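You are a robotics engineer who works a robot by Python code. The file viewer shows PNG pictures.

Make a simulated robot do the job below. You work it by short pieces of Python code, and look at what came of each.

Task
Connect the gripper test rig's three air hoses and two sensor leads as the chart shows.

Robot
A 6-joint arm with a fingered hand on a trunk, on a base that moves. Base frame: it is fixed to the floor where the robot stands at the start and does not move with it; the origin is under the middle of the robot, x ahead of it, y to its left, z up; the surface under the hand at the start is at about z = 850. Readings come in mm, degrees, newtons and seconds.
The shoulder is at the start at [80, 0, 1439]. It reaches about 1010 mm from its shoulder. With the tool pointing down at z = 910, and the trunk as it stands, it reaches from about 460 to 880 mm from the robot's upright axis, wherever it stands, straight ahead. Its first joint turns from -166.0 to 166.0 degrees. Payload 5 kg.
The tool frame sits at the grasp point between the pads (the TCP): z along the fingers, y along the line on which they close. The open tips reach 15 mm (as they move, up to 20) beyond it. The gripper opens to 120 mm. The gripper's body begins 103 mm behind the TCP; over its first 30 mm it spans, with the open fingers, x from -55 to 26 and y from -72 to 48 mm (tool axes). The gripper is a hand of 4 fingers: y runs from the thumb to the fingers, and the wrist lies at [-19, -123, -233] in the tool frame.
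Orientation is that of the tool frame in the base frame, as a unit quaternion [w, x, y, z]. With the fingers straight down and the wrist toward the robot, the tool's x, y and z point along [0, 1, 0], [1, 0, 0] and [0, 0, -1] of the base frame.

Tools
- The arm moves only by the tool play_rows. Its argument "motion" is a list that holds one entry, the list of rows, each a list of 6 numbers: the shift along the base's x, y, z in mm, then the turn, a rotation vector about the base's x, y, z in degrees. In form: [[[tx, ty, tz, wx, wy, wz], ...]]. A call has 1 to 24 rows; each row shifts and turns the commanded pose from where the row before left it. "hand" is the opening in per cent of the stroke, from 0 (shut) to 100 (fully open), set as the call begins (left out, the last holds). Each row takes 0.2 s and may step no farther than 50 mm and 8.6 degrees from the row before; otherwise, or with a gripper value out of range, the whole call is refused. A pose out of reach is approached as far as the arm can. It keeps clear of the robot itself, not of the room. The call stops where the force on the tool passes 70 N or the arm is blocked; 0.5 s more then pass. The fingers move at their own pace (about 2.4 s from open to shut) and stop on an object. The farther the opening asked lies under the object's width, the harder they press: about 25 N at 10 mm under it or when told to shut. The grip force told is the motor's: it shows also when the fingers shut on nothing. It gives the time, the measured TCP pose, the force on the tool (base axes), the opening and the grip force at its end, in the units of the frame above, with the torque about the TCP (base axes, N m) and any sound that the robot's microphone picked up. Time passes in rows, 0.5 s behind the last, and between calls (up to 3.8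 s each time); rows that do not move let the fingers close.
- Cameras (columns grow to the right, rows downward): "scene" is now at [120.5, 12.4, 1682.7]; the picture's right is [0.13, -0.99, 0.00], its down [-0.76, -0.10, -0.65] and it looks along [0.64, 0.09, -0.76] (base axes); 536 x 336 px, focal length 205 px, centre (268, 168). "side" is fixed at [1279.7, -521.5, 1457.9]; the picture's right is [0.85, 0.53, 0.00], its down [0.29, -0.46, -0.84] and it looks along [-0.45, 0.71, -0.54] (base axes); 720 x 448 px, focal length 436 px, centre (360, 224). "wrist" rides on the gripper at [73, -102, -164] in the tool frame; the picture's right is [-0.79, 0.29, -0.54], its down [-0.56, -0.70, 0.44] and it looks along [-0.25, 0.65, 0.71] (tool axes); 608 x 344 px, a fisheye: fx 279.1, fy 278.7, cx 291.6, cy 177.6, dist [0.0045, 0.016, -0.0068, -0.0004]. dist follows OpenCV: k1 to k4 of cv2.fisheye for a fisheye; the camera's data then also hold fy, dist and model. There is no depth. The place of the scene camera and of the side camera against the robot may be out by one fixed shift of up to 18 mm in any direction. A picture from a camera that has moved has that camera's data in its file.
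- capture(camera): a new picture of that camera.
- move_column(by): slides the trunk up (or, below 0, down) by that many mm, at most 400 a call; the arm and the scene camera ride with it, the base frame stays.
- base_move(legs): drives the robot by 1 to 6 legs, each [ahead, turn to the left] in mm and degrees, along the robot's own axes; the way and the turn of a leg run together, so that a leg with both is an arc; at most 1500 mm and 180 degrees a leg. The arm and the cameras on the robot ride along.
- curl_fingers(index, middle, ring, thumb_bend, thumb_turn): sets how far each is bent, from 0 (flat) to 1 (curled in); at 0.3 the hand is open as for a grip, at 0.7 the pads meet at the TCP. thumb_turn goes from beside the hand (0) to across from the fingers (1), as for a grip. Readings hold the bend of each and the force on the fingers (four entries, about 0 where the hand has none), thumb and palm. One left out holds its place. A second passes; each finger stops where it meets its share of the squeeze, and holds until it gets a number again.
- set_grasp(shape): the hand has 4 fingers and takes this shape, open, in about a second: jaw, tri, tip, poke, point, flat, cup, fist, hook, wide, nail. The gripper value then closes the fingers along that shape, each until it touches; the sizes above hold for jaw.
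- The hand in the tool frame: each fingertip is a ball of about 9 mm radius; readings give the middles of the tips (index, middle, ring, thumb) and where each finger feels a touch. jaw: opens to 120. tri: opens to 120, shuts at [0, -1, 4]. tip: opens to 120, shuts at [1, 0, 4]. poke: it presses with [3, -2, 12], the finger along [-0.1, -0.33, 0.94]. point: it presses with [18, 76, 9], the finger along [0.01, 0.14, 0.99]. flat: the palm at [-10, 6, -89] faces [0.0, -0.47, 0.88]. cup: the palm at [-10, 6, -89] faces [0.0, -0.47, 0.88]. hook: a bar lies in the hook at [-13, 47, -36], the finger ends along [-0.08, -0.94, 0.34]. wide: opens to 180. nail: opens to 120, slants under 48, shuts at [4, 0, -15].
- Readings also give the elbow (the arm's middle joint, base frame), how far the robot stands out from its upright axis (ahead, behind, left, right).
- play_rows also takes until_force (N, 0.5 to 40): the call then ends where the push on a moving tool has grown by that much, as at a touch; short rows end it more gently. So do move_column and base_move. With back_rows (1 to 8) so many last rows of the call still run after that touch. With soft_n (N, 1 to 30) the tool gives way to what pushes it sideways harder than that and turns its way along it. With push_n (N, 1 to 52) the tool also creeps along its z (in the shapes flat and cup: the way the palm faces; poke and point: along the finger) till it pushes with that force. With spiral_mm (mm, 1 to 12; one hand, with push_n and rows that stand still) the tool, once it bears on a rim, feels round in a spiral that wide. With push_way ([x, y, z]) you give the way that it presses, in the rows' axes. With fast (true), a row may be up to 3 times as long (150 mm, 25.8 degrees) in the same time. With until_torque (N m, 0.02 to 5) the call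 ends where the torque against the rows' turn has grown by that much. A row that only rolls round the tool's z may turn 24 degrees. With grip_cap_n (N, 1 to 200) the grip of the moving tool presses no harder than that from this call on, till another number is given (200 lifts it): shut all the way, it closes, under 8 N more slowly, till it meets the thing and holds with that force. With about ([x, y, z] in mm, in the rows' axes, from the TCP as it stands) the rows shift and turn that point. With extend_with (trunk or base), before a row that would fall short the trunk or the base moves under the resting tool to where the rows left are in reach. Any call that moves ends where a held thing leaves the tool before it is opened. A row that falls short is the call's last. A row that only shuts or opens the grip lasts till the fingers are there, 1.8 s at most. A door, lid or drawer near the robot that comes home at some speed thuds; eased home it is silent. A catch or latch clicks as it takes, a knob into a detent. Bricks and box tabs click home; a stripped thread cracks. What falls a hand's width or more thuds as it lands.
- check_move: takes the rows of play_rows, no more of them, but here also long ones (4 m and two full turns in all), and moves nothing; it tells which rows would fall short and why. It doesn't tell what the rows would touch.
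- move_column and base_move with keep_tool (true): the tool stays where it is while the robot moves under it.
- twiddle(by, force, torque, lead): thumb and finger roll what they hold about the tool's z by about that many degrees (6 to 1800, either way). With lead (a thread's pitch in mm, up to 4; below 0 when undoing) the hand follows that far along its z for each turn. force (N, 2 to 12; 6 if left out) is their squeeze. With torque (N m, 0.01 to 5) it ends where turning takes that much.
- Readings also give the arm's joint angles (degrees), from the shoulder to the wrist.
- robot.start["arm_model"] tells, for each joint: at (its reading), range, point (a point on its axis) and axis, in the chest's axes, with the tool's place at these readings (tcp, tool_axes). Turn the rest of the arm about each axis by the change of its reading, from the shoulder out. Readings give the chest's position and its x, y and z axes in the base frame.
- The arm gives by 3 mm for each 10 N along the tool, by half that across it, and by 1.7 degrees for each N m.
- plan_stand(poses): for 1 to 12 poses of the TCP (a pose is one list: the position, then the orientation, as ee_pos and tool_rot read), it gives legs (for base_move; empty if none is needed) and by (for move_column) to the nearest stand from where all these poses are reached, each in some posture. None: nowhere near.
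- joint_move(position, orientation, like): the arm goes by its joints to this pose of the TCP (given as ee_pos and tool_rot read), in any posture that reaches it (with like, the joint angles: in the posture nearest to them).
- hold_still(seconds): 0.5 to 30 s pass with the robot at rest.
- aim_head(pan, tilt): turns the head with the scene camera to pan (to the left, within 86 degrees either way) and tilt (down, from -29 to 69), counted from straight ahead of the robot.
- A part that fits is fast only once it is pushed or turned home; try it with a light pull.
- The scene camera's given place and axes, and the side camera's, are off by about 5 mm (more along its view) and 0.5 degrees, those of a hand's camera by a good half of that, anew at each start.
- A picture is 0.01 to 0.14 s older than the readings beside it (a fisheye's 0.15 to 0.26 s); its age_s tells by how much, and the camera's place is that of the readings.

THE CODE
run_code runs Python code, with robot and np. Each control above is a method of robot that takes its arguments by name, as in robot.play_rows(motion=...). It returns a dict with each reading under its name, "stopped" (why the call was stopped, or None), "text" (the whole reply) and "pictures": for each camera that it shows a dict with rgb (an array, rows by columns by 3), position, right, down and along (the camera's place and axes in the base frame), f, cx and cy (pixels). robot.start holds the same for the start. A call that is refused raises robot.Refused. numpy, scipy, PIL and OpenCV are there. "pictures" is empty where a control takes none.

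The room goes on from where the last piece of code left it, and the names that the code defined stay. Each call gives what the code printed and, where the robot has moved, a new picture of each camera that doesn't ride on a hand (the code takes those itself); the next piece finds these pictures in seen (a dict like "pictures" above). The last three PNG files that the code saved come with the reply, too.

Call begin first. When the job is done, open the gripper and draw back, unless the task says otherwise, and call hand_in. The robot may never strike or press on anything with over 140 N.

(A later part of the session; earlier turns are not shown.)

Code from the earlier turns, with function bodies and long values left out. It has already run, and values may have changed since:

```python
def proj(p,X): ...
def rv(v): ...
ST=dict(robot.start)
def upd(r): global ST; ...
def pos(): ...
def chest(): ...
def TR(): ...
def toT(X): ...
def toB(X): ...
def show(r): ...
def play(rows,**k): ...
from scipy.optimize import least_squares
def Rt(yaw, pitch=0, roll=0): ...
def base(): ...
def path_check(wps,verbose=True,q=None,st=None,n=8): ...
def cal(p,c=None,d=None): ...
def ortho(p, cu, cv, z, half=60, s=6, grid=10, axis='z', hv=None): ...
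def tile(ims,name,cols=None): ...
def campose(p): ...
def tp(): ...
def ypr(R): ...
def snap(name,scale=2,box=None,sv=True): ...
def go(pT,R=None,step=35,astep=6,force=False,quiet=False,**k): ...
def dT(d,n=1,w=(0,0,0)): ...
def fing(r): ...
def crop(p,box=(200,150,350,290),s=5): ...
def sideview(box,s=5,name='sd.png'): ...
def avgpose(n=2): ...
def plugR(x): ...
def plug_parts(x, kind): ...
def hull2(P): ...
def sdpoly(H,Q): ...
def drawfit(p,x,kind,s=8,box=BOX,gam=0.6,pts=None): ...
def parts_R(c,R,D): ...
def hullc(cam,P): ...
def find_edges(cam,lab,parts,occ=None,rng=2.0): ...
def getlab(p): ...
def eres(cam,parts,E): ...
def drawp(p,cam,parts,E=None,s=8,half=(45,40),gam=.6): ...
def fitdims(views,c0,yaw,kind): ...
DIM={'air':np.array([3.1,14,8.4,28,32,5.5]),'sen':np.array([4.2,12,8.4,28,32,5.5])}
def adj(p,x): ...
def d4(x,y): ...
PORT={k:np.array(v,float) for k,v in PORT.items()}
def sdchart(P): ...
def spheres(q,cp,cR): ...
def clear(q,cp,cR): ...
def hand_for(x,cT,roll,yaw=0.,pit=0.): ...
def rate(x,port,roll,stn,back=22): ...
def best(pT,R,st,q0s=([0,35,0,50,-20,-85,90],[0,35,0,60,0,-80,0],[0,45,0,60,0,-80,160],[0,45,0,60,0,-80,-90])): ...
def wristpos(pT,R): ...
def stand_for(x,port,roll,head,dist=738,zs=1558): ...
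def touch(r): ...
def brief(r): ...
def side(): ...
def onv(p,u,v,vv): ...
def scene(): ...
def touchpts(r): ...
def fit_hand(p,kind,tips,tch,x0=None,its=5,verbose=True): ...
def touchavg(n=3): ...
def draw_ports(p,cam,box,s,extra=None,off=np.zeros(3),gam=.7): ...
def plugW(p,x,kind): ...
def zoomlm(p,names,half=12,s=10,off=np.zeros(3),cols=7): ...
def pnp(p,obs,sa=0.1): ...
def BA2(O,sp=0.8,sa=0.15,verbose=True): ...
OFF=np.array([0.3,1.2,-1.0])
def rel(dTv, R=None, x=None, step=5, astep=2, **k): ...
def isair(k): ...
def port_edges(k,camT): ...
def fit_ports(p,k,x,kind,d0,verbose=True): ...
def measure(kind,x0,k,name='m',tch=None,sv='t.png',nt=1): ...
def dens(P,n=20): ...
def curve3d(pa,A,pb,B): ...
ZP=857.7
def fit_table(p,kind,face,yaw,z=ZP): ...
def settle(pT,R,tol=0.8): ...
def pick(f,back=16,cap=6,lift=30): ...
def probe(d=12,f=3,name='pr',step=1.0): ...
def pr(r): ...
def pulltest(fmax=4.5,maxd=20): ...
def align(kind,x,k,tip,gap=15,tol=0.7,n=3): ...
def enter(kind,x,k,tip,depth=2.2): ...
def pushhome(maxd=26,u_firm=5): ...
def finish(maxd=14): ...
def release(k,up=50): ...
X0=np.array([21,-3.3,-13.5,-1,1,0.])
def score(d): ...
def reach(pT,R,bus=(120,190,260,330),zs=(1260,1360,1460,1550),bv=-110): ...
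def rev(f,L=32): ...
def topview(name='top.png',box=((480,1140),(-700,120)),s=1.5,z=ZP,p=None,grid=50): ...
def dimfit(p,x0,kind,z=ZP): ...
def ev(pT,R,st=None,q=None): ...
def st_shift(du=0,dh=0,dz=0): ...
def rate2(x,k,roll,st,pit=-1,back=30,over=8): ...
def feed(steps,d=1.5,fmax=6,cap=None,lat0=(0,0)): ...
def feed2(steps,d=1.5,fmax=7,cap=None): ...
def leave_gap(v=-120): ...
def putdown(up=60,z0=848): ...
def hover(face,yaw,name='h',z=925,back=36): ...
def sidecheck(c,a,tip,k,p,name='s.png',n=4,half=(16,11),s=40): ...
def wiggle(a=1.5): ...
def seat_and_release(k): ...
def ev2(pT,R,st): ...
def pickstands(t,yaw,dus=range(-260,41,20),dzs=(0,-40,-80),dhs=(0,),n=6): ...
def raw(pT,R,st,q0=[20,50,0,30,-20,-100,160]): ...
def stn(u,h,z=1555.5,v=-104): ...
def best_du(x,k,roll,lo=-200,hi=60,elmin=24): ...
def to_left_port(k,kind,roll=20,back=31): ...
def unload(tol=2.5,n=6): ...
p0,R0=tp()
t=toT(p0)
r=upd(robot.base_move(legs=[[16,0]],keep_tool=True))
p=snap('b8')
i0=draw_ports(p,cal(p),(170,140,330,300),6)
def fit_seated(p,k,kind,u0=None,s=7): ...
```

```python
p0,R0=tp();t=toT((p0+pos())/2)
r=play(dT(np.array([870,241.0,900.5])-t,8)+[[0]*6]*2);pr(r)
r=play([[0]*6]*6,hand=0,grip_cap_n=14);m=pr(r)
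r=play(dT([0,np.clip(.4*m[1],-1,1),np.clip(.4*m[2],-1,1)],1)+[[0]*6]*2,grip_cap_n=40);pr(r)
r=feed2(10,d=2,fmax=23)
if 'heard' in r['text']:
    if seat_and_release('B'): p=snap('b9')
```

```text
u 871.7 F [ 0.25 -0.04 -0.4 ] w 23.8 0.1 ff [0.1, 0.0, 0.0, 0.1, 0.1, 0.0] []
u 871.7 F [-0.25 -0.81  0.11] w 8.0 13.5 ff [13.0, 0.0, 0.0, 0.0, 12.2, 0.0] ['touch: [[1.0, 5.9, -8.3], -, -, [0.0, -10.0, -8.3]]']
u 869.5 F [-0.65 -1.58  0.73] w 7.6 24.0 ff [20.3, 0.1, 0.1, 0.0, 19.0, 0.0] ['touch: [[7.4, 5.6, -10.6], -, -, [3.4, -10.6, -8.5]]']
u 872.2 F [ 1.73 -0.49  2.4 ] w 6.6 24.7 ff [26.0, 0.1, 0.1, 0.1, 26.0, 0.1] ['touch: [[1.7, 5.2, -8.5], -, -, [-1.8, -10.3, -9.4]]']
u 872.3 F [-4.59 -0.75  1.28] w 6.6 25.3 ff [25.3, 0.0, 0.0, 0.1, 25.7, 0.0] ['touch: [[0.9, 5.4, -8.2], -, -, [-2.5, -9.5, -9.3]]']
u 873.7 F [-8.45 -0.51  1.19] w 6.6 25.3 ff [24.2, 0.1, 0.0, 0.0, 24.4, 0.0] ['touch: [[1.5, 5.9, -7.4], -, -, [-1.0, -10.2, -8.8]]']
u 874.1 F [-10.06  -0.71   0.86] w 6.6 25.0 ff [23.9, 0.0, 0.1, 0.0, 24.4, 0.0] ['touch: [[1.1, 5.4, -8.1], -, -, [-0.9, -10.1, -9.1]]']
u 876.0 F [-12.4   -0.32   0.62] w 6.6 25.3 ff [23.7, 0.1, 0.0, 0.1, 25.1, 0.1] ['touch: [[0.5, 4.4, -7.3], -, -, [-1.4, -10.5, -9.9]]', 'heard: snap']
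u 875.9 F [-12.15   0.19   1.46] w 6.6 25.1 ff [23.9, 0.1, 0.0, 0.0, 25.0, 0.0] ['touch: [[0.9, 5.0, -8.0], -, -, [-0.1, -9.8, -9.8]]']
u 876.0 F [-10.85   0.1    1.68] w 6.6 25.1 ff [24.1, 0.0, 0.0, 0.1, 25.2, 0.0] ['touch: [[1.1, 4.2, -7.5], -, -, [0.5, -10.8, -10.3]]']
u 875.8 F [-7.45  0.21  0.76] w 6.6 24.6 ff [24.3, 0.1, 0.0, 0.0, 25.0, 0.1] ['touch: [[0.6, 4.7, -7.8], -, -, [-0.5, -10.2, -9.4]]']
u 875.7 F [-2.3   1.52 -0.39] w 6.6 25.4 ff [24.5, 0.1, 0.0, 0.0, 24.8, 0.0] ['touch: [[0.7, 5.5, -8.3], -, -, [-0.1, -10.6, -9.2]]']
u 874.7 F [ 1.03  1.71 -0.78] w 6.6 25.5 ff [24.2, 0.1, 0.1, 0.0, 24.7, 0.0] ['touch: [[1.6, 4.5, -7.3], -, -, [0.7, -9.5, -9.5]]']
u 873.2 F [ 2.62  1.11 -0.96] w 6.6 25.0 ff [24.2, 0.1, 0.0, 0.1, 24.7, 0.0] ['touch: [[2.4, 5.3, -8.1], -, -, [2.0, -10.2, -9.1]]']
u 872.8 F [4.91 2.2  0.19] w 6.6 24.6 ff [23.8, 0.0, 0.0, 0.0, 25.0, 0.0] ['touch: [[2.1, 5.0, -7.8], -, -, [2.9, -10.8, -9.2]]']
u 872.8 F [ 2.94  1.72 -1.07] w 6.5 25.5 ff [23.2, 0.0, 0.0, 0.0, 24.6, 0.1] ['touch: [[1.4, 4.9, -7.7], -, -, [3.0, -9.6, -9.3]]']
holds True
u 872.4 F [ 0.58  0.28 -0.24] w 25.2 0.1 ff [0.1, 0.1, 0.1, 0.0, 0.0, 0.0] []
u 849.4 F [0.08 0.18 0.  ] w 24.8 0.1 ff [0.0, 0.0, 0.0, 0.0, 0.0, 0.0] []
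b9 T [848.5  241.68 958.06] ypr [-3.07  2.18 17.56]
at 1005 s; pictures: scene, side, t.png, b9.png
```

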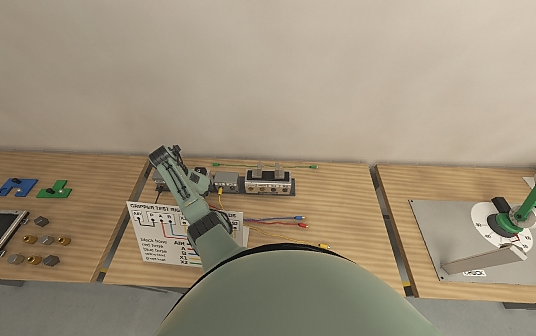

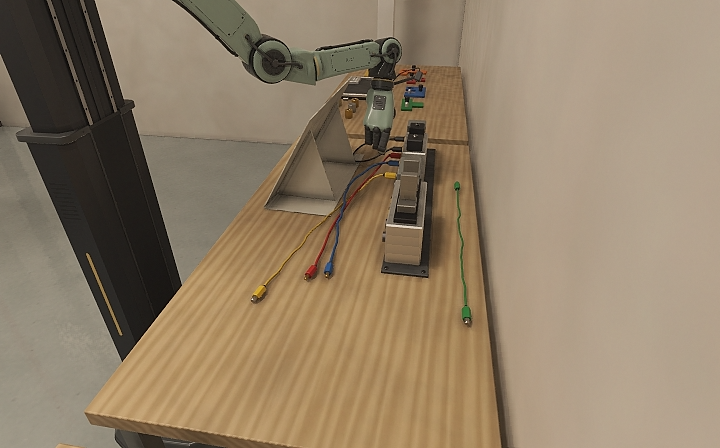

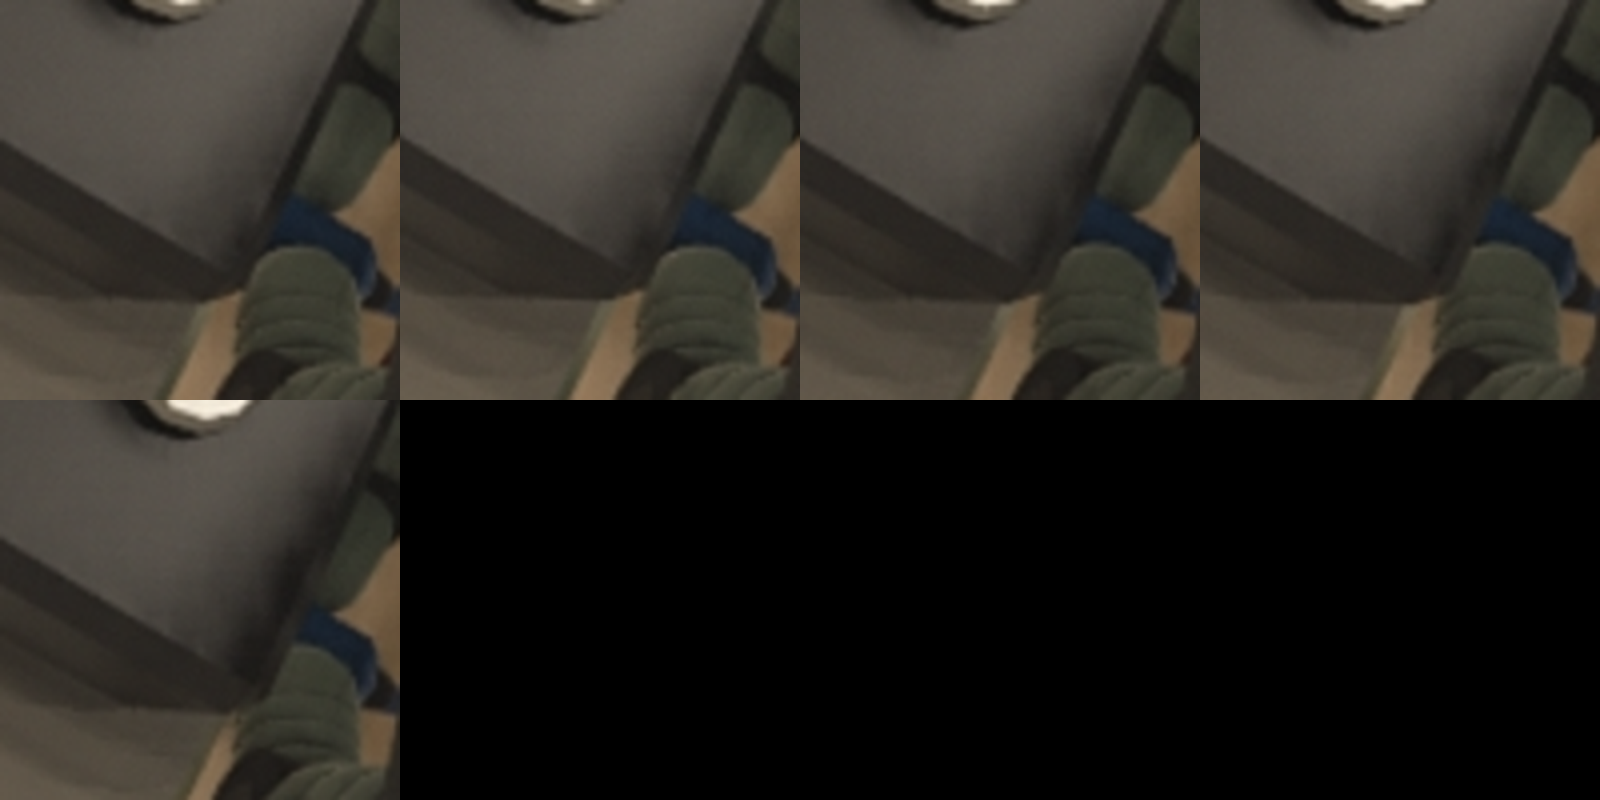

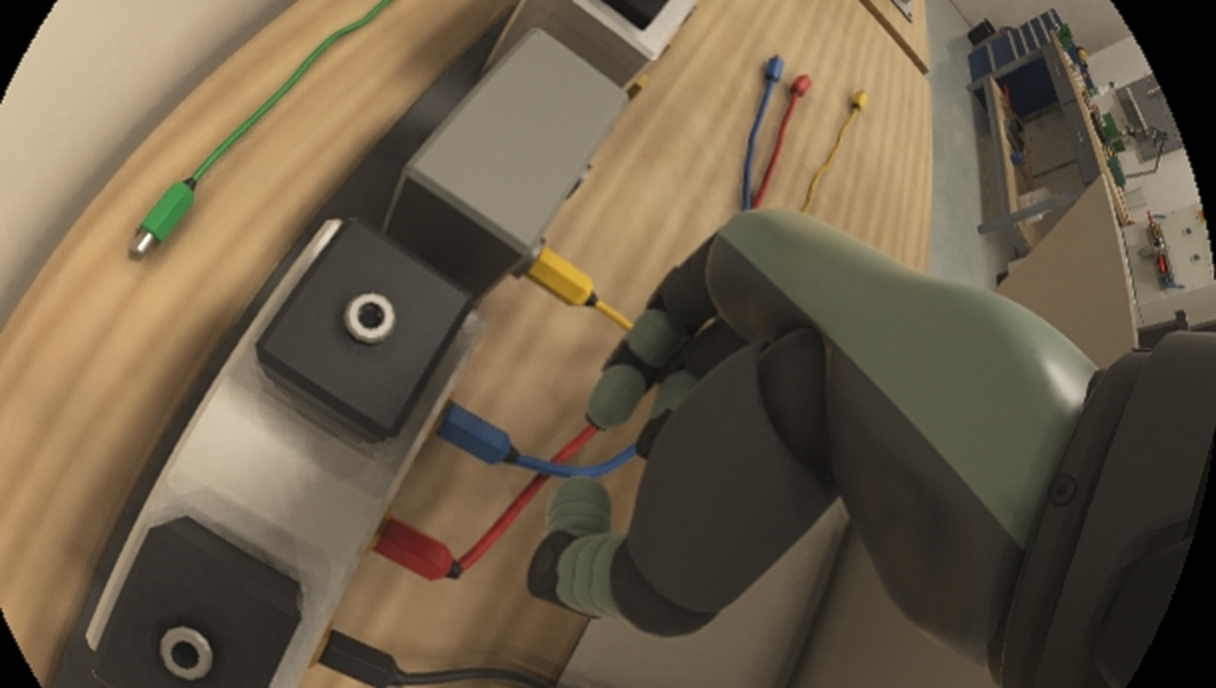

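```python
p['ee']=pos()
for k,kd in (('P','blk'),('A','air'),('B','air'),('X1','sen')): fit_seated(p,k,kd,s=6)
def leave(v0=None):
    p0,R0=tp();t=toT(p0);Rm=Rt(0,-4,20)
    wps=([([847,min(170,t[1]),966],Rm)] if t[1]>60 else [])+([([847,min(40,t[1]),970],Rm)] if t[1]>-60 else [])+[([840,min(-90,t[1]),975],Rt(10,-3,20)),([800,-230,1000],Rt(40,0,5))]
    for w in wps: go(*w,step=22,quiet=True)
leave()
go([775,-262,925],Rt(90),step=20,hand=24)
p=snap('b10');ortho(p,770,-220,ZP,half=70,s=6).save('o.png')
```

```text
P face-port u 0.4 dv -0.8 yaw -0.2 roll -3 score 49
A face-port u -0.2 dv -0.1 yaw 0.1 roll 23 score 53
B face-port u -0.2 dv -0.2 yaw 1.1 roll 18 score 50
X1 face-port u -1.5 dv -1.6 yaw 1.4 roll 37 score 41
stop: None | T [ 774.93 -261.46  924.7 ] F [-1.01 -0.34  0.3 ] tq [ 0.    0.03 -0.03] w 28.2 0.1 q [36.0, -8.1, 0.0, 106.7, 21.5, -67.8, -36.5] t 1014.4
   > joints allow a turn about the tool's z of: [130.0, -90.0]
b10 T [ 775.06 -262.01  925.16] ypr [89.93 -0.2  -0.19]
at 1015 s; pictures: scene, side, b10.png, o.png
```

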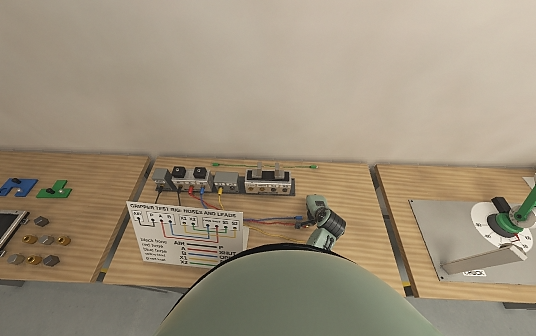

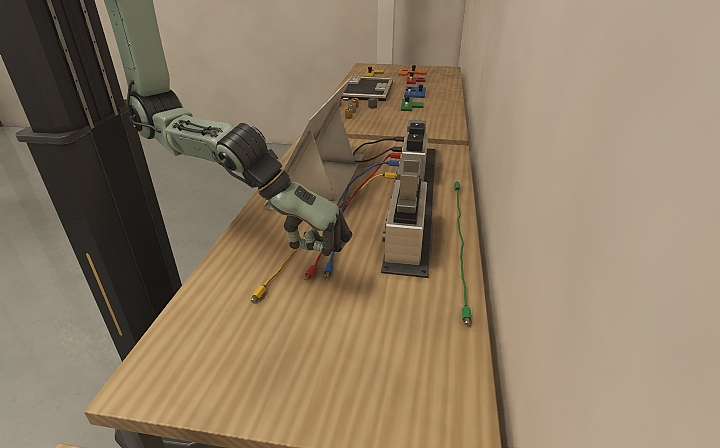

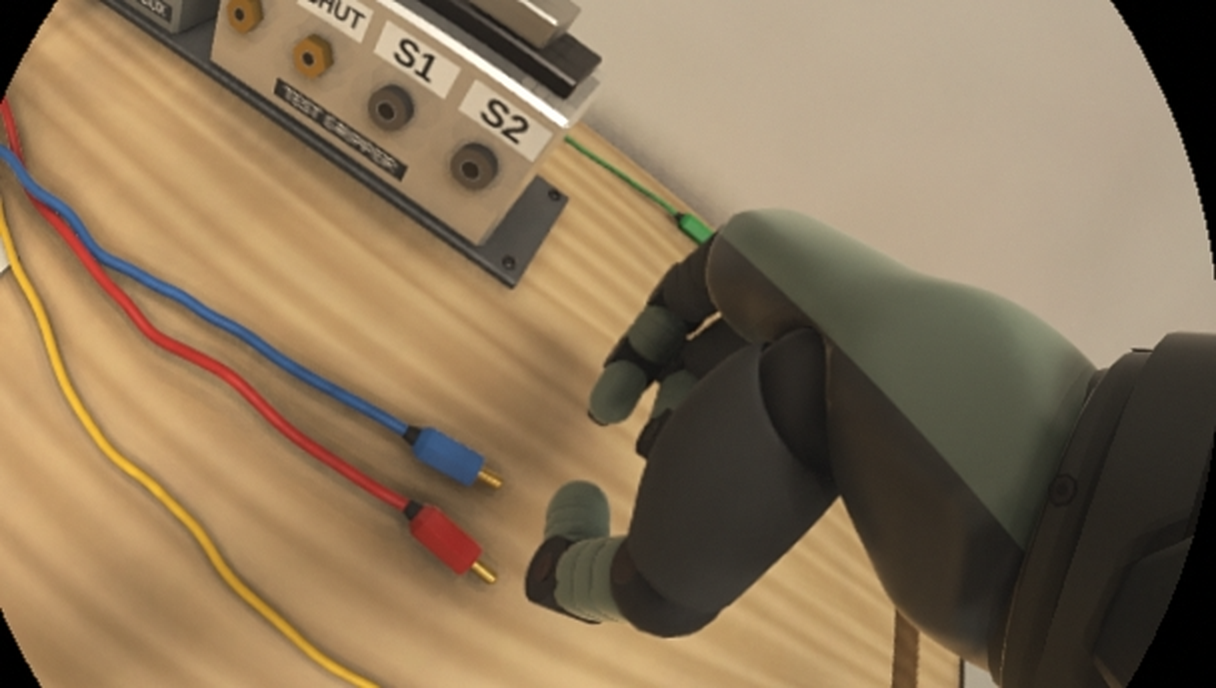

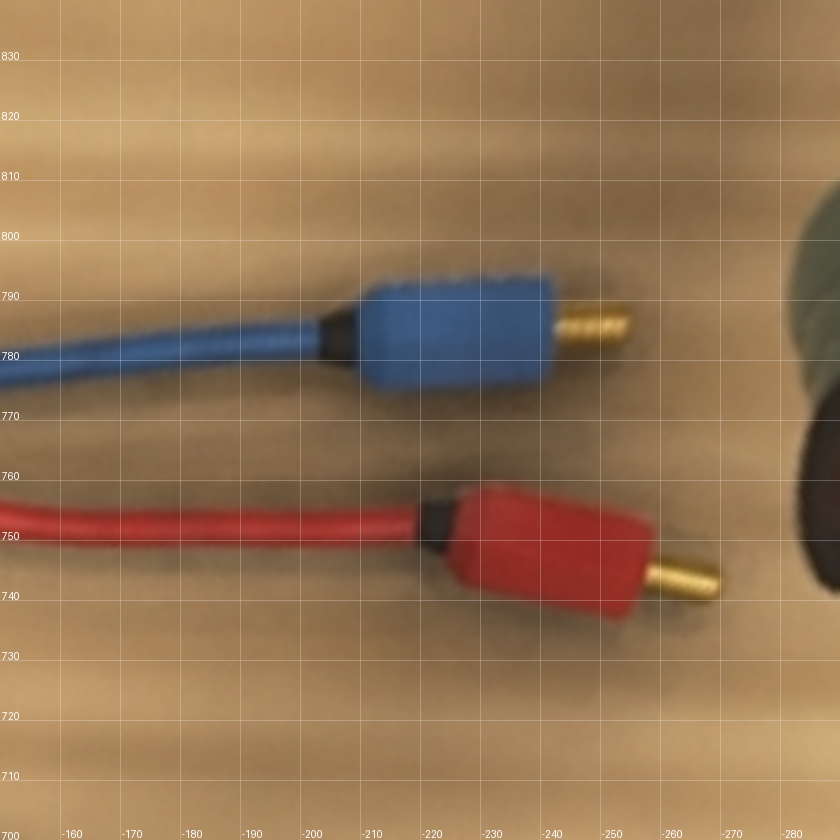

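```python
print(base(),toT(chest()[0]))
for du in (0,-10,-20,-30,-40):
    st=st_shift(du);print(du,ev2([785,-218,842],Rt(-88),st),ev2([785,-205,880],Rt(-88),st))
print(best_du(X0,'OPEN',20),best_du(X0,'SHUT',20))
```

```text
[ 302.42 -104.27    2.1 ] [ 301.14 -105.79 1554.4 ]
0 {'lim': 4, 'el': 46, 'q6': -109, 'q7': 167, 'cl': (15, 'rig')} None
-10 {'lim': 4, 'el': 42, 'q6': -107, 'q7': 168, 'cl': (15, 'rig')} None
-20 {'lim': 3, 'el': 37, 'q6': -105, 'q7': 168, 'cl': (15, 'rig')} None
-30 {'lim': 3, 'el': 31, 'q6': -103, 'q7': 169, 'cl': (15, 'rig')} {'lim': 1, 'el': 48, 'q6': -114, 'q7': 169, 'cl': (24, 'rig')}
-40 {'lim': 2, 'el': 23, 'q6': -99, 'q7': 170, 'cl': (15, 'rig')} {'lim': 2, 'el': 43, 'q6': -112, 'q7': 169, 'cl': (24, 'rig')}
(-124, {'chart': 10, 'chart_seat': 33, 'el': (48, 33, 26), 'lim': 27, 'rig': 1}) (-136, {'chart': 16, 'chart_seat': 38, 'el': (48, 32, 26), 'lim': 28, 'rig': 1})
at 1015 s; pictures: none, as the robot has not moved
```

```python
go([780,-250,960],Rt(70),step=20,quiet=True)
r=upd(robot.base_move(legs=[[-36,0]],keep_tool=True));print(base(),toT(chest()[0]))
wps=[([780,-250,955],Rt(0,0,15)),([785,-235,935],Rt(-50,0,22)),([785,-215,910],Rt(-80,0,16)),([785,-205,877],Rt(-88,0,2))]
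ok=path_check(wps);print(ok)
if ok:
    for w in wps: go(*w,step=15,astep=5,quiet=True)
    show(ST);p=snap('b11');ortho(p,775,-230,ZP,half=50,s=7).save('o.png')
```

```text
[ 265.13 -110.15    2.3 ] [ 266.28 -107.37 1552.5 ]
  wp [ 780 -250  955] q [14, 7, 0, 100, -22, -101, 73] lim 14.2 err 0.0 {'chart': (120, 'cam'), 'wall': (256, 'cam'), 'table': (111, 'index'), 'rig': (103, 'cam'), 'next': (425, 'palm'), 'plugs': (349, 'cam')}
  wp [ 785 -235  935] q [15, 11, 0, 91, -13, -111, 124] lim 3.6 err 0.0 {'chart': (120, 'cam'), 'wall': (243, 'cam'), 'table': (87, 'index'), 'rig': (93, 'thumb'), 'next': (425, 'palm'), 'plugs': (349, 'cam')}
  wp [ 785 -215  910] q [12, 17, 0, 79, -8, -115, 158] lim -0.2 err 0.0 {'chart': (116, 'fore'), 'wall': (242, 'wrist'), 'table': (66, 'index'), 'rig': (72, 'thumb'), 'next': (425, 'palm'), 'plugs': (339, 'palm')}
  wp [ 785 -205  877] q [10, 29, 0, 50, -6, -114, 169] lim -0.8 err 0.0 {'chart': (102, 'elbow'), 'wall': (178, 'wrist'), 'table': (41, 'index'), 'rig': (27, 'wrist'), 'next': (425, 'palm'), 'plugs': (312, 'palm')}
False
at 1017 s; pictures: scene, side
```

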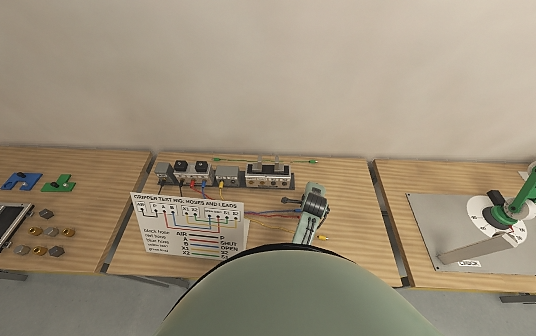

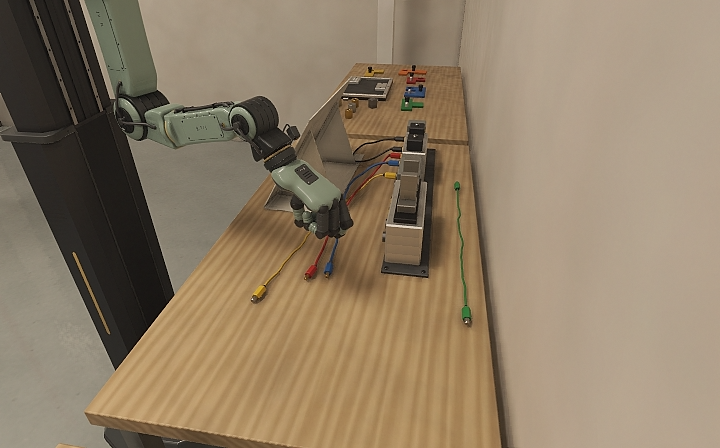

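```python
r=upd(robot.move_column(by=5));print(toT(chest()[0]),r['stopped'])
wps=[([780,-250,945],Rt(0,0,15)),([785,-235,915],Rt(-50,0,22)),([785,-215,885],Rt(-78,0,16)),([785,-205,868],Rt(-88,0,2))]
ok=path_check(wps);print(ok)
if ok:
    for w in wps: go(*w,step=15,astep=5,quiet=True)
    show(ST);p=snap('b11');ortho(p,775,-230,ZP,half=50,s=7).save('o.png')
```

```text
[ 266.91 -105.58 1557.3 ] None
  wp [ 780 -250  945] q [14, 6, 0, 98, -22, -99, 74] lim 16.5 err 0.0 {'chart': (120, 'cam'), 'wall': (256, 'cam'), 'table': (101, 'index'), 'rig': (96, 'cam'), 'next': (425, 'palm'), 'plugs': (349, 'cam')}
  wp [ 785 -235  915] q [15, 11, 0, 88, -12, -107, 125] lim 7.7 err 0.0 {'chart': (120, 'cam'), 'wall': (243, 'cam'), 'table': (67, 'index'), 'rig': (88, 'thumb'), 'next': (425, 'palm'), 'plugs': (349, 'cam')}
  wp [ 785 -215  885] q [12, 17, 0, 74, -8, -110, 157] lim 5.0 err 0.0 {'chart': (113, 'fore'), 'wall': (243, 'cam'), 'table': (41, 'index'), 'rig': (68, 'thumb'), 'next': (425, 'palm'), 'plugs': (330, 'palm')}
  wp [ 785 -205  868] q [10, 30, 0, 46, -6, -111, 169] lim 2.5 err 0.0 {'chart': (101, 'elbow'), 'wall': (178, 'wrist'), 'table': (32, 'index'), 'rig': (21, 'wrist'), 'next': (425, 'palm'), 'plugs': (309, 'palm')}
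True
stop: None | T [ 783.78 -207.43  868.9 ] F [-0.19  0.84  0.  ] tq [ 0.04 -0.02 -0.02] w 28.2 0.1 q [10.5, 29.2, 0.0, 48.0, -6.3, -111.2, 169.4] t 1027.0
   > joints allow a turn about the tool's z of: [0.0, -330.0]
b11 T [ 785.81 -206.59  868.  ] ypr [-88.04  -0.06   2.28]
at 1027 s; pictures: scene, side, b11.png, o.png
```

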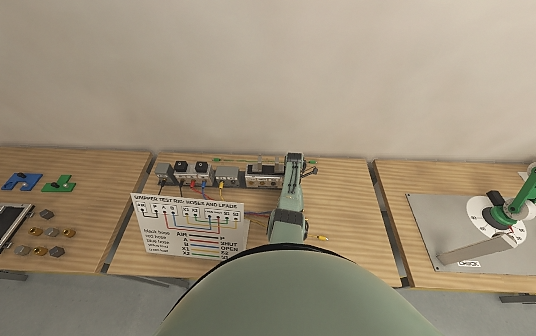

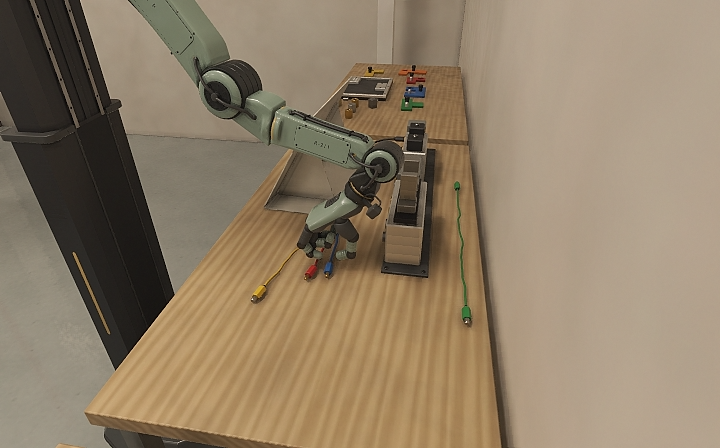

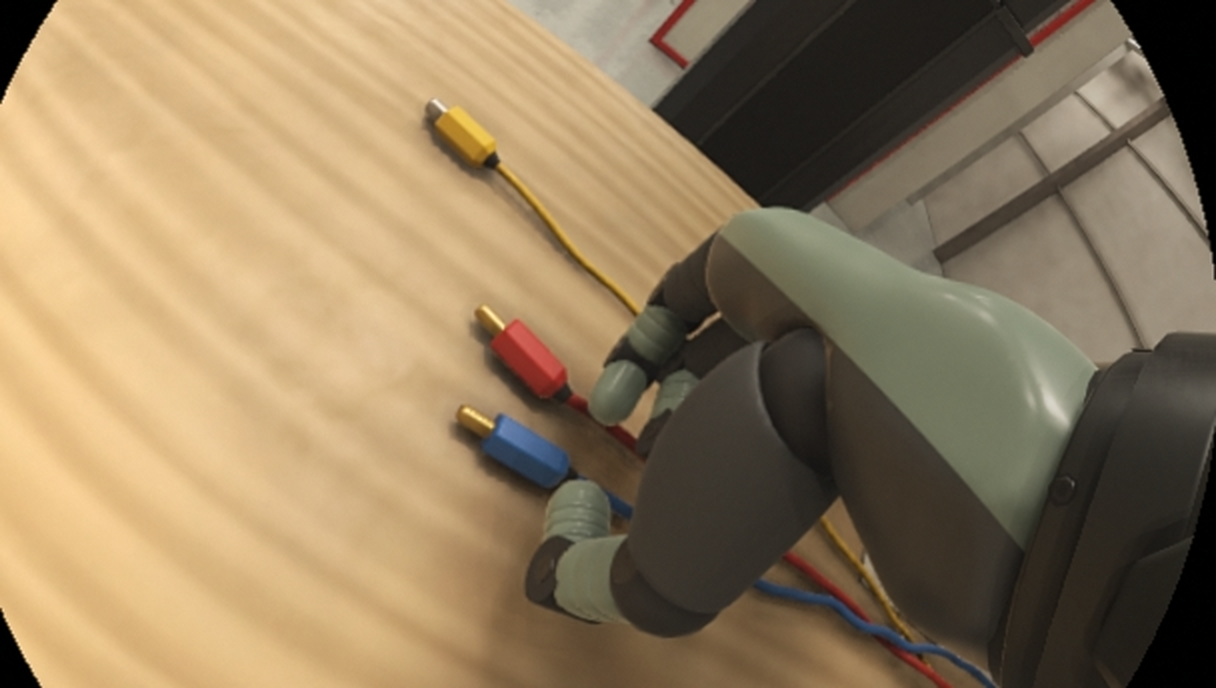

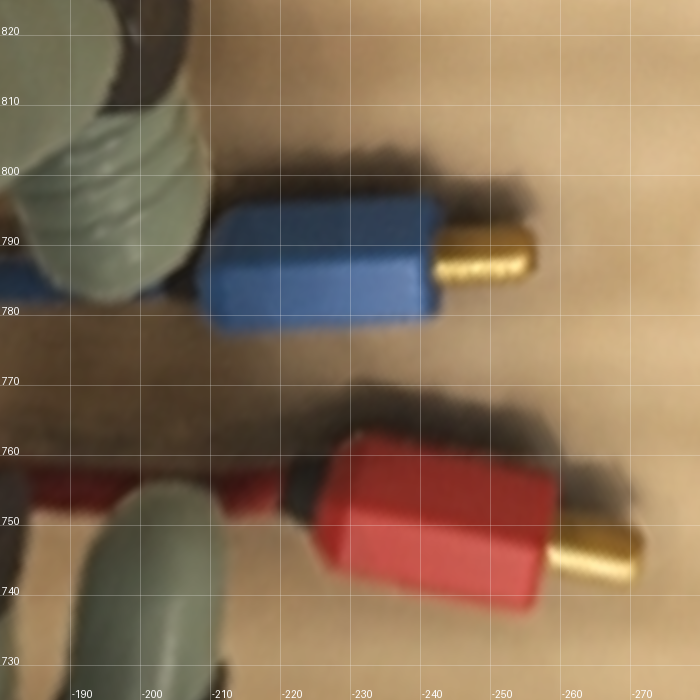

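```python
def pick2(f,back=18,cap=6,lift=20,z0=865,side=1.0,hand=24):
    a=np.array([np.cos(np.radians(f[2])),np.sin(np.radians(f[2]))]);n=np.array([-a[1],a[0]])
    t=f[:2]-a*(back+3.6)+n*side;R=Rt(f[2])
    go([*t,z0],R,step=10,quiet=True,hand=hand);settle([*t,z0],R);go([*t,856],R,step=5,quiet=True)
    r=play(dT([0,0,-16],10),until_force=3);show(r)
    p0=snap('pk0',sv=False)
    r=play([[0]*6]*8,hand=0,grip_cap_n=cap,push_n=3);brief(r)
    p1=snap('pk1',sv=False)
    r=play(dT([0,0,6],2)+dT([0,0,lift-6],int(np.ceil((lift-6)/8))));brief(r)
    p2=snap('pk2',sv=False)
    return [crop(p,(230,170,340,280),4) for p in (p0,p1,p2)]
f,i1=fit_table(p,'air',(788,-241.5),-88)
ims=pick2(f,side=1.0,z0=866,lift=20);tile([i1.resize((500,440))]+ims,'t.png')
```

```text
table fit [ 788.34 -241.66  -86.19] ee-cam [-2.03 -0.84  0.8 ]
stop: stopped in row 3: the force on the tool changed by as much as was asked; the commanded pose now lies on the row's line, as far along as the tool got | T [ 785.62 -221.29  856.  ] F [0.19 0.46 0.  ] tq [-0.02  0.04 -0.01] w 28.7 0.1 q [11.3, 34.8, 0.0, 34.3, -8.0, -105.3, 167.6] t 1030.8
   > touch: [[7.2, 32.8, -10.7], -, -, -]
   > joints allow a turn about the tool's z of: [0.0, -330.0]
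   > stopped in row 3: the force on the tool changed by as much as was asked; the commanded pose now lies on the row's line, as far along as the tool got
pk0 T [ 788.29 -219.88  856.85] ypr [-86.09  -0.01   0.06]
1034.4 w 4.5 5.3 I [6.3, 8.8, -14.8] T [2.8, -14.4, -16.9] ['touch: [[-0.1, 2.5, -8.2], -, -, [-1.6, -7.9, -6.9]]'] 4.1 4.5 None
pk1 T [ 787.52 -220.86  857.74] ypr [-86.12  -0.03   0.11]
1035.9 w 0.0 4.1 I [5.9, 7.3, -14.2] T [2.8, -8.4, -16.2] [] 0.0 0.0 stopped in row 3: the held thing left the tool; the commanded pose is now the measured one
pk2 T [ 787.38 -221.06  860.6 ] ypr [-86.13   0.01  -0.01]
at 1037 s; pictures: scene, side, t.png
```

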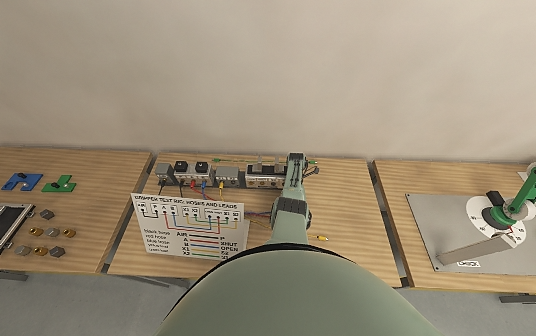

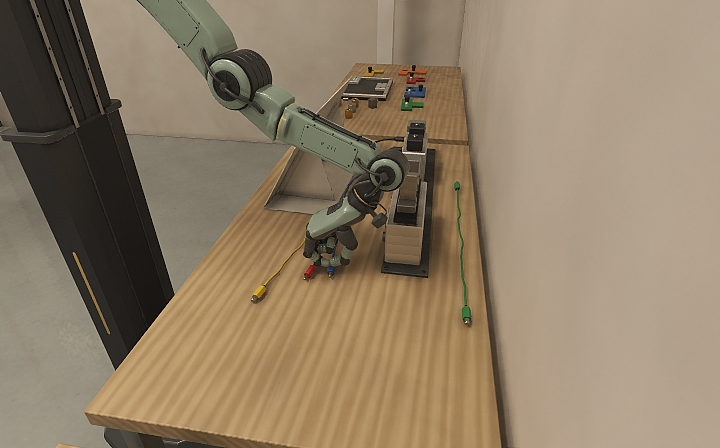

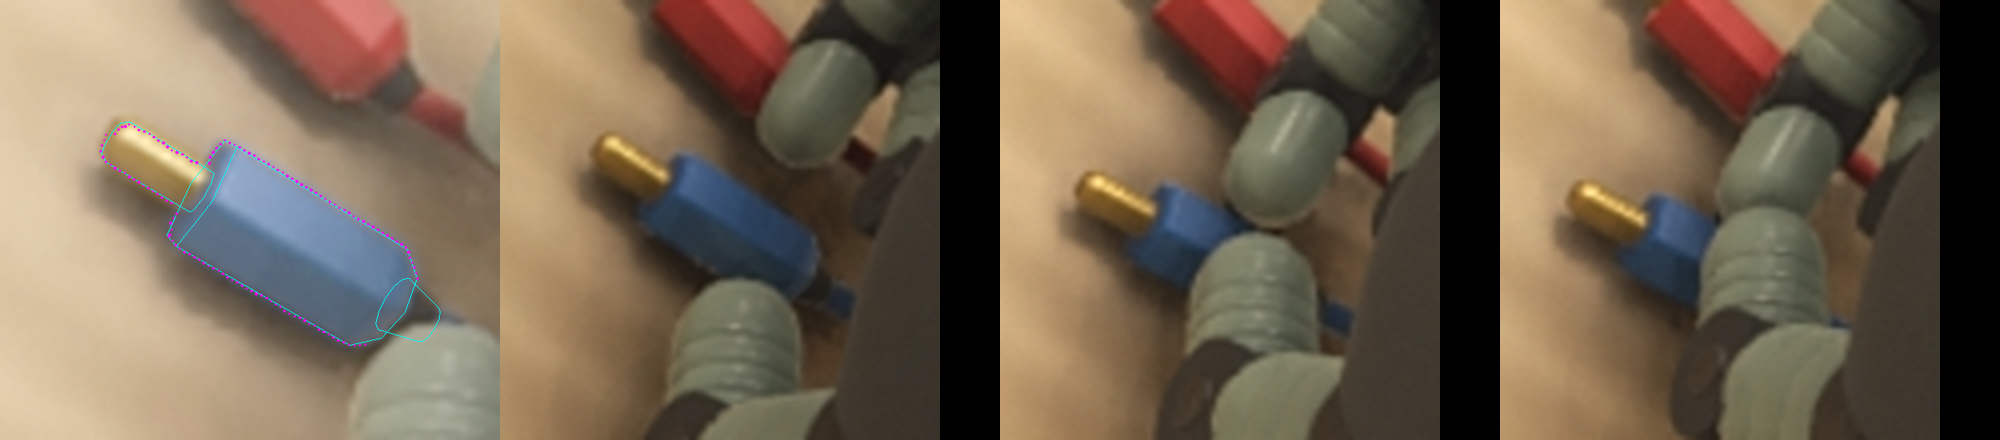

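```python
r=play(dT([0,0,6],2),hand=13)
ims=pick2(np.array([784.5,-197,-88.]),back=0,lift=10,z0=866,side=0,hand=13);tile(ims,'t.png')
p0,R0=tp();t=toT(p0)
go(t+[20,-6,0],Rt(-87,0,3),step=4);p=snap('b12')
```

```text
wp [ 784. -193.  866.] q [9, 32, 0, 41, -6, -110, 171] lim 0.8 err 0.0 {'chart': (97, 'elbow'), 'wall': (170, 'wrist'), 'table': (32, 'index'), 'rig': (6, 'wrist'), 'next': (448, 'cam'), 'plugs': (297, 'palm')}
Traceback (most recent call last):
  File "code158", line 2, in <module>
    ims=pick2(np.array([784.5,-197,-88.]),back=0,lift=10,z0=866,side=0,hand=13);tile(ims,'t.png')
  File "code157", line 4, in pick2
    go([*t,z0],R,step=10,quiet=True,hand=hand);settle([*t,z0],R);go([*t,856],R,step=5,quiet=True)
    ~~^^^^^^^^^^^^^^^^^^^^^^^^^^^^^^^^^^^^^^^^
  File "code15", line 22, in go
    path_check([(np.array(pT,float),R)]);raise Exception('path not clear')
                                         ^^^^^^^^^^^^^^^^^^^^^^^^^^^^^^^^^
Exception: path not clear
at 1037 s; pictures: scene, side
```

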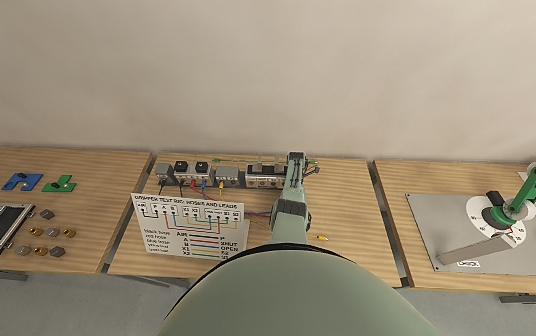

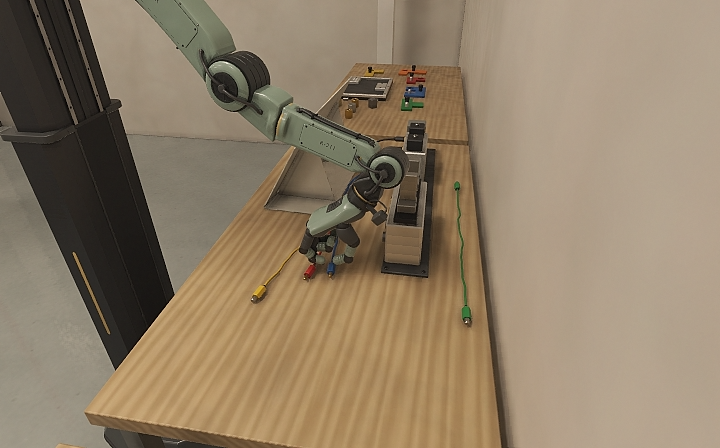

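```python
wps=[([785,-215,885],Rt(-78,0,16)),([780,-230,905],Rt(-50,0,18)),([766,-228,890],Rt(0,0,0))]
ok=path_check(wps+[([766,-228,846],Rt(0)),([790,-228,846],Rt(0))]);print(ok)
if ok:
    for w in wps: go(*w,step=15,astep=5,quiet=True,hand=0,grip_cap_n=6)
    brief(ST);p=snap('b12');ortho(p,775,-230,ZP,half=50,s=7).save('o.png')
```

```text
wp [ 785 -215  885] q [12, 17, 0, 74, -8, -110, 157] lim 3.7 err 0.0 {'chart': (107, 'elbow'), 'wall': (179, 'wrist'), 'table': (33, 'index'), 'rig': (30, 'wrist'), 'next': (447, 'cam'), 'plugs': (323, 'palm')}
  wp [ 780 -230  905] q [12, 12, 0, 84, -15, -108, 127] lim 3.7 err 0.0 {'chart': (107, 'elbow'), 'wall': (179, 'wrist'), 'table': (33, 'index'), 'rig': (30, 'wrist'), 'next': (447, 'cam'), 'plugs': (323, 'palm')}
  wp [ 766 -228  890] q [2, 3, 0, 88, -37, -91, 89] lim 3.7 err 0.0 {'chart': (57, 'fore'), 'wall': (179, 'wrist'), 'table': (33, 'index'), 'rig': (30, 'wrist'), 'next': (447, 'cam'), 'plugs': (282, 'cam')}
  wp [ 766 -228  846] q [2, 4, 0, 80, -37, -85, 94] lim 3.7 err 0.0 {'chart': (56, 'fore'), 'wall': (179, 'wrist'), 'table': (11, 'thumb'), 'rig': (30, 'wrist'), 'next': (447, 'cam'), 'plugs': (264, 'wrist')}
  wp [ 790 -228  846] q [2, 8, 0, 75, -37, -84, 94] lim 3.7 err 0.0 {'chart': (56, 'fore'), 'wall': (179, 'wrist'), 'table': (11, 'thumb'), 'rig': (30, 'wrist'), 'next': (447, 'cam'), 'plugs': (256, 'wrist')}
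True
1043.0 w 0.0 6.3 I [5.6, 5.3, -15.6] T [3.7, -9.5, -16.7] [] 0.1 0.1 None
b12 T [ 767.18 -229.71  889.78] ypr [ 0.09 -0.33  0.27]
at 1043 s; pictures: scene, side, b12.png, o.png
```

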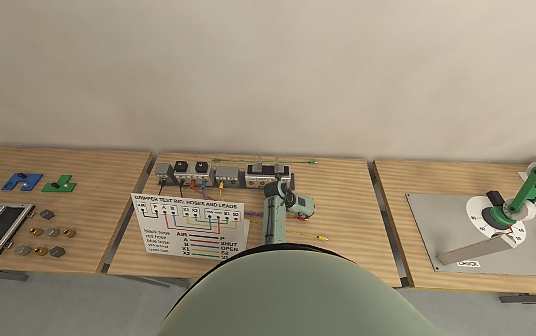

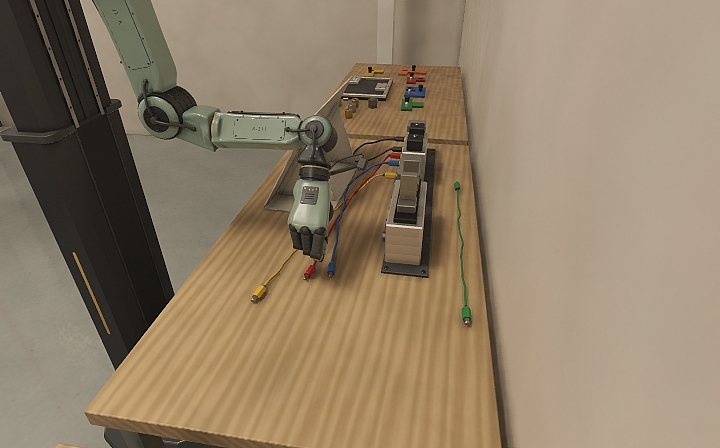

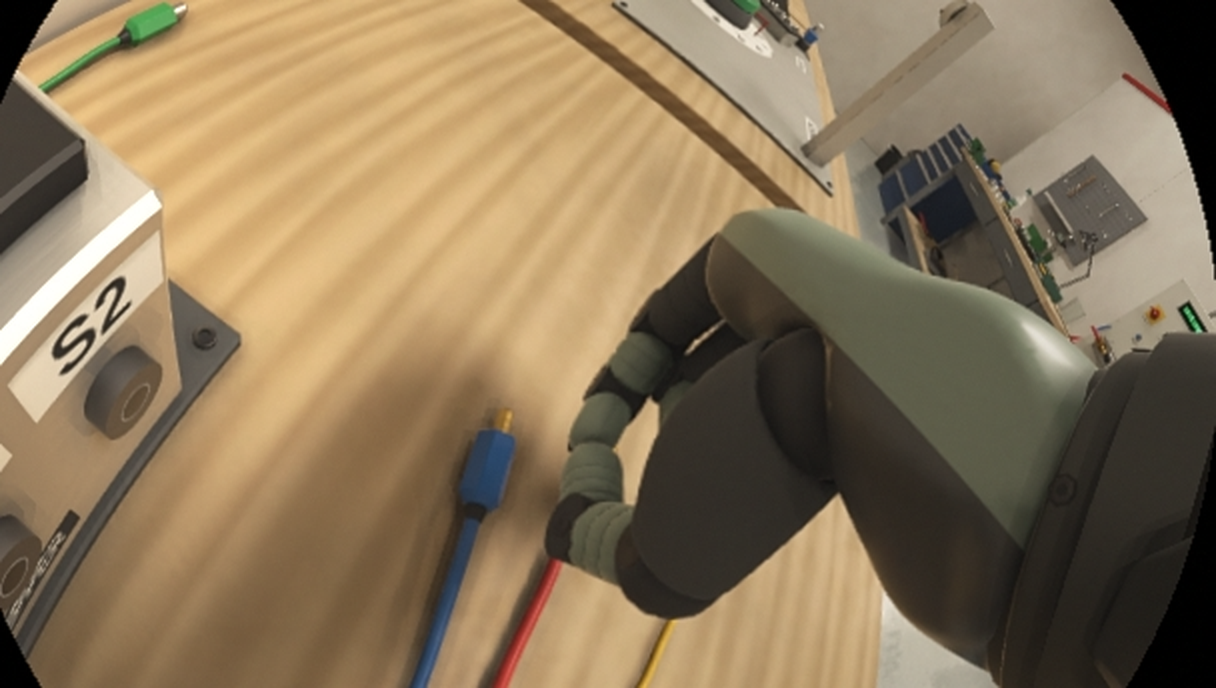

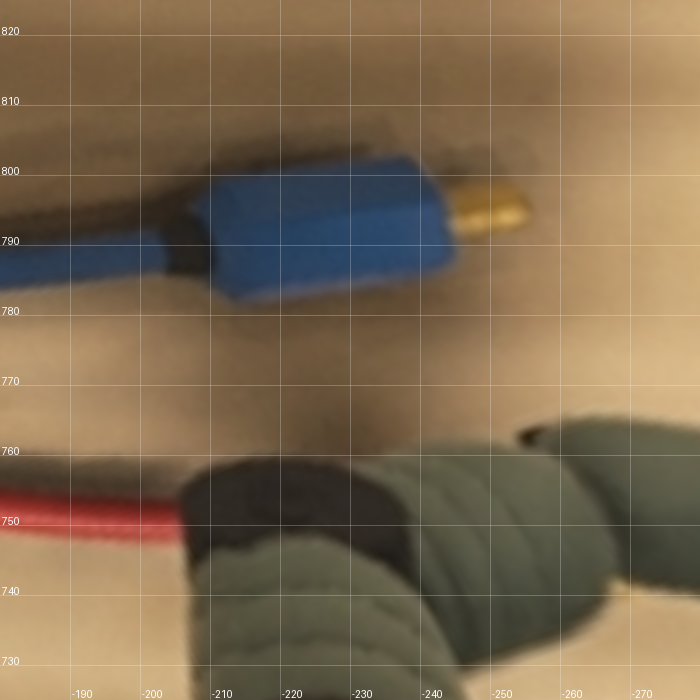

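```python
go([766.5,-226,862],Rt(0),step=8,quiet=True)
r=play(dT([0,0,-15],8),until_force=3);show(r)
if toT(pos())[2]<850:
    r=play(dT([17,0,0],6)+[[0]*6]);pr(r)
    r=play(dT([-16,-6,0],4)+dT([-19,0,0],6)+[[0]*6]);pr(r)
    r=play(dT([8,0,0],2)+dT([0,0,50],5));pr(r)
go([790,-240,925],Rt(0,0,10),hand=24)
p=snap('b13');tile([ortho(p,770,-230,ZP,half=70,s=5),topview(None,s=2.5,box=((620,900),(-400,-120)))],'o.png')
```

```text
stop: None | T [ 766.24 -226.25  847.8 ] F [-0.13 -0.05 -0.1 ] tq [-0.01  0.01  0.  ] w 0.0 5.8 q [2.1, 3.9, 0.0, 80.2, -37.3, -85.5, 93.5] t 1046.7
   > joints allow a turn about the tool's z of: [90.0, -240.0]
u 782.8 F [0.11 0.28 0.6 ] w 0.0 3.1 ff [0.1, 0.1, 0.0, 0.0, 0.0, 0.1] []
u 747.3 F [-0.28  0.11 -0.1 ] w 0.0 5.7 ff [0.1, 0.0, 0.1, 0.0, 0.1, 0.1] []
u 755.6 F [-0.39 -0.16  0.4 ] w 0.0 5.9 ff [0.0, 0.1, 0.0, 0.0, 0.1, 0.0] []
stop: None | T [ 791.7  -240.04  924.4 ] F [ 0.35  0.07 -0.6 ] tq [ 0.01 -0.01  0.02] w 28.0 0.0 q [9.7, 7.0, 0.0, 92.3, -26.9, -95.0, 79.1] t 1053.5
   > joints allow a turn about the tool's z of: [40.0, -220.0]
b13 T [ 792.4  -239.1   924.61] ypr [0.11 0.14 9.92]
at 1054 s; pictures: scene, side, b13.png, o.png
```

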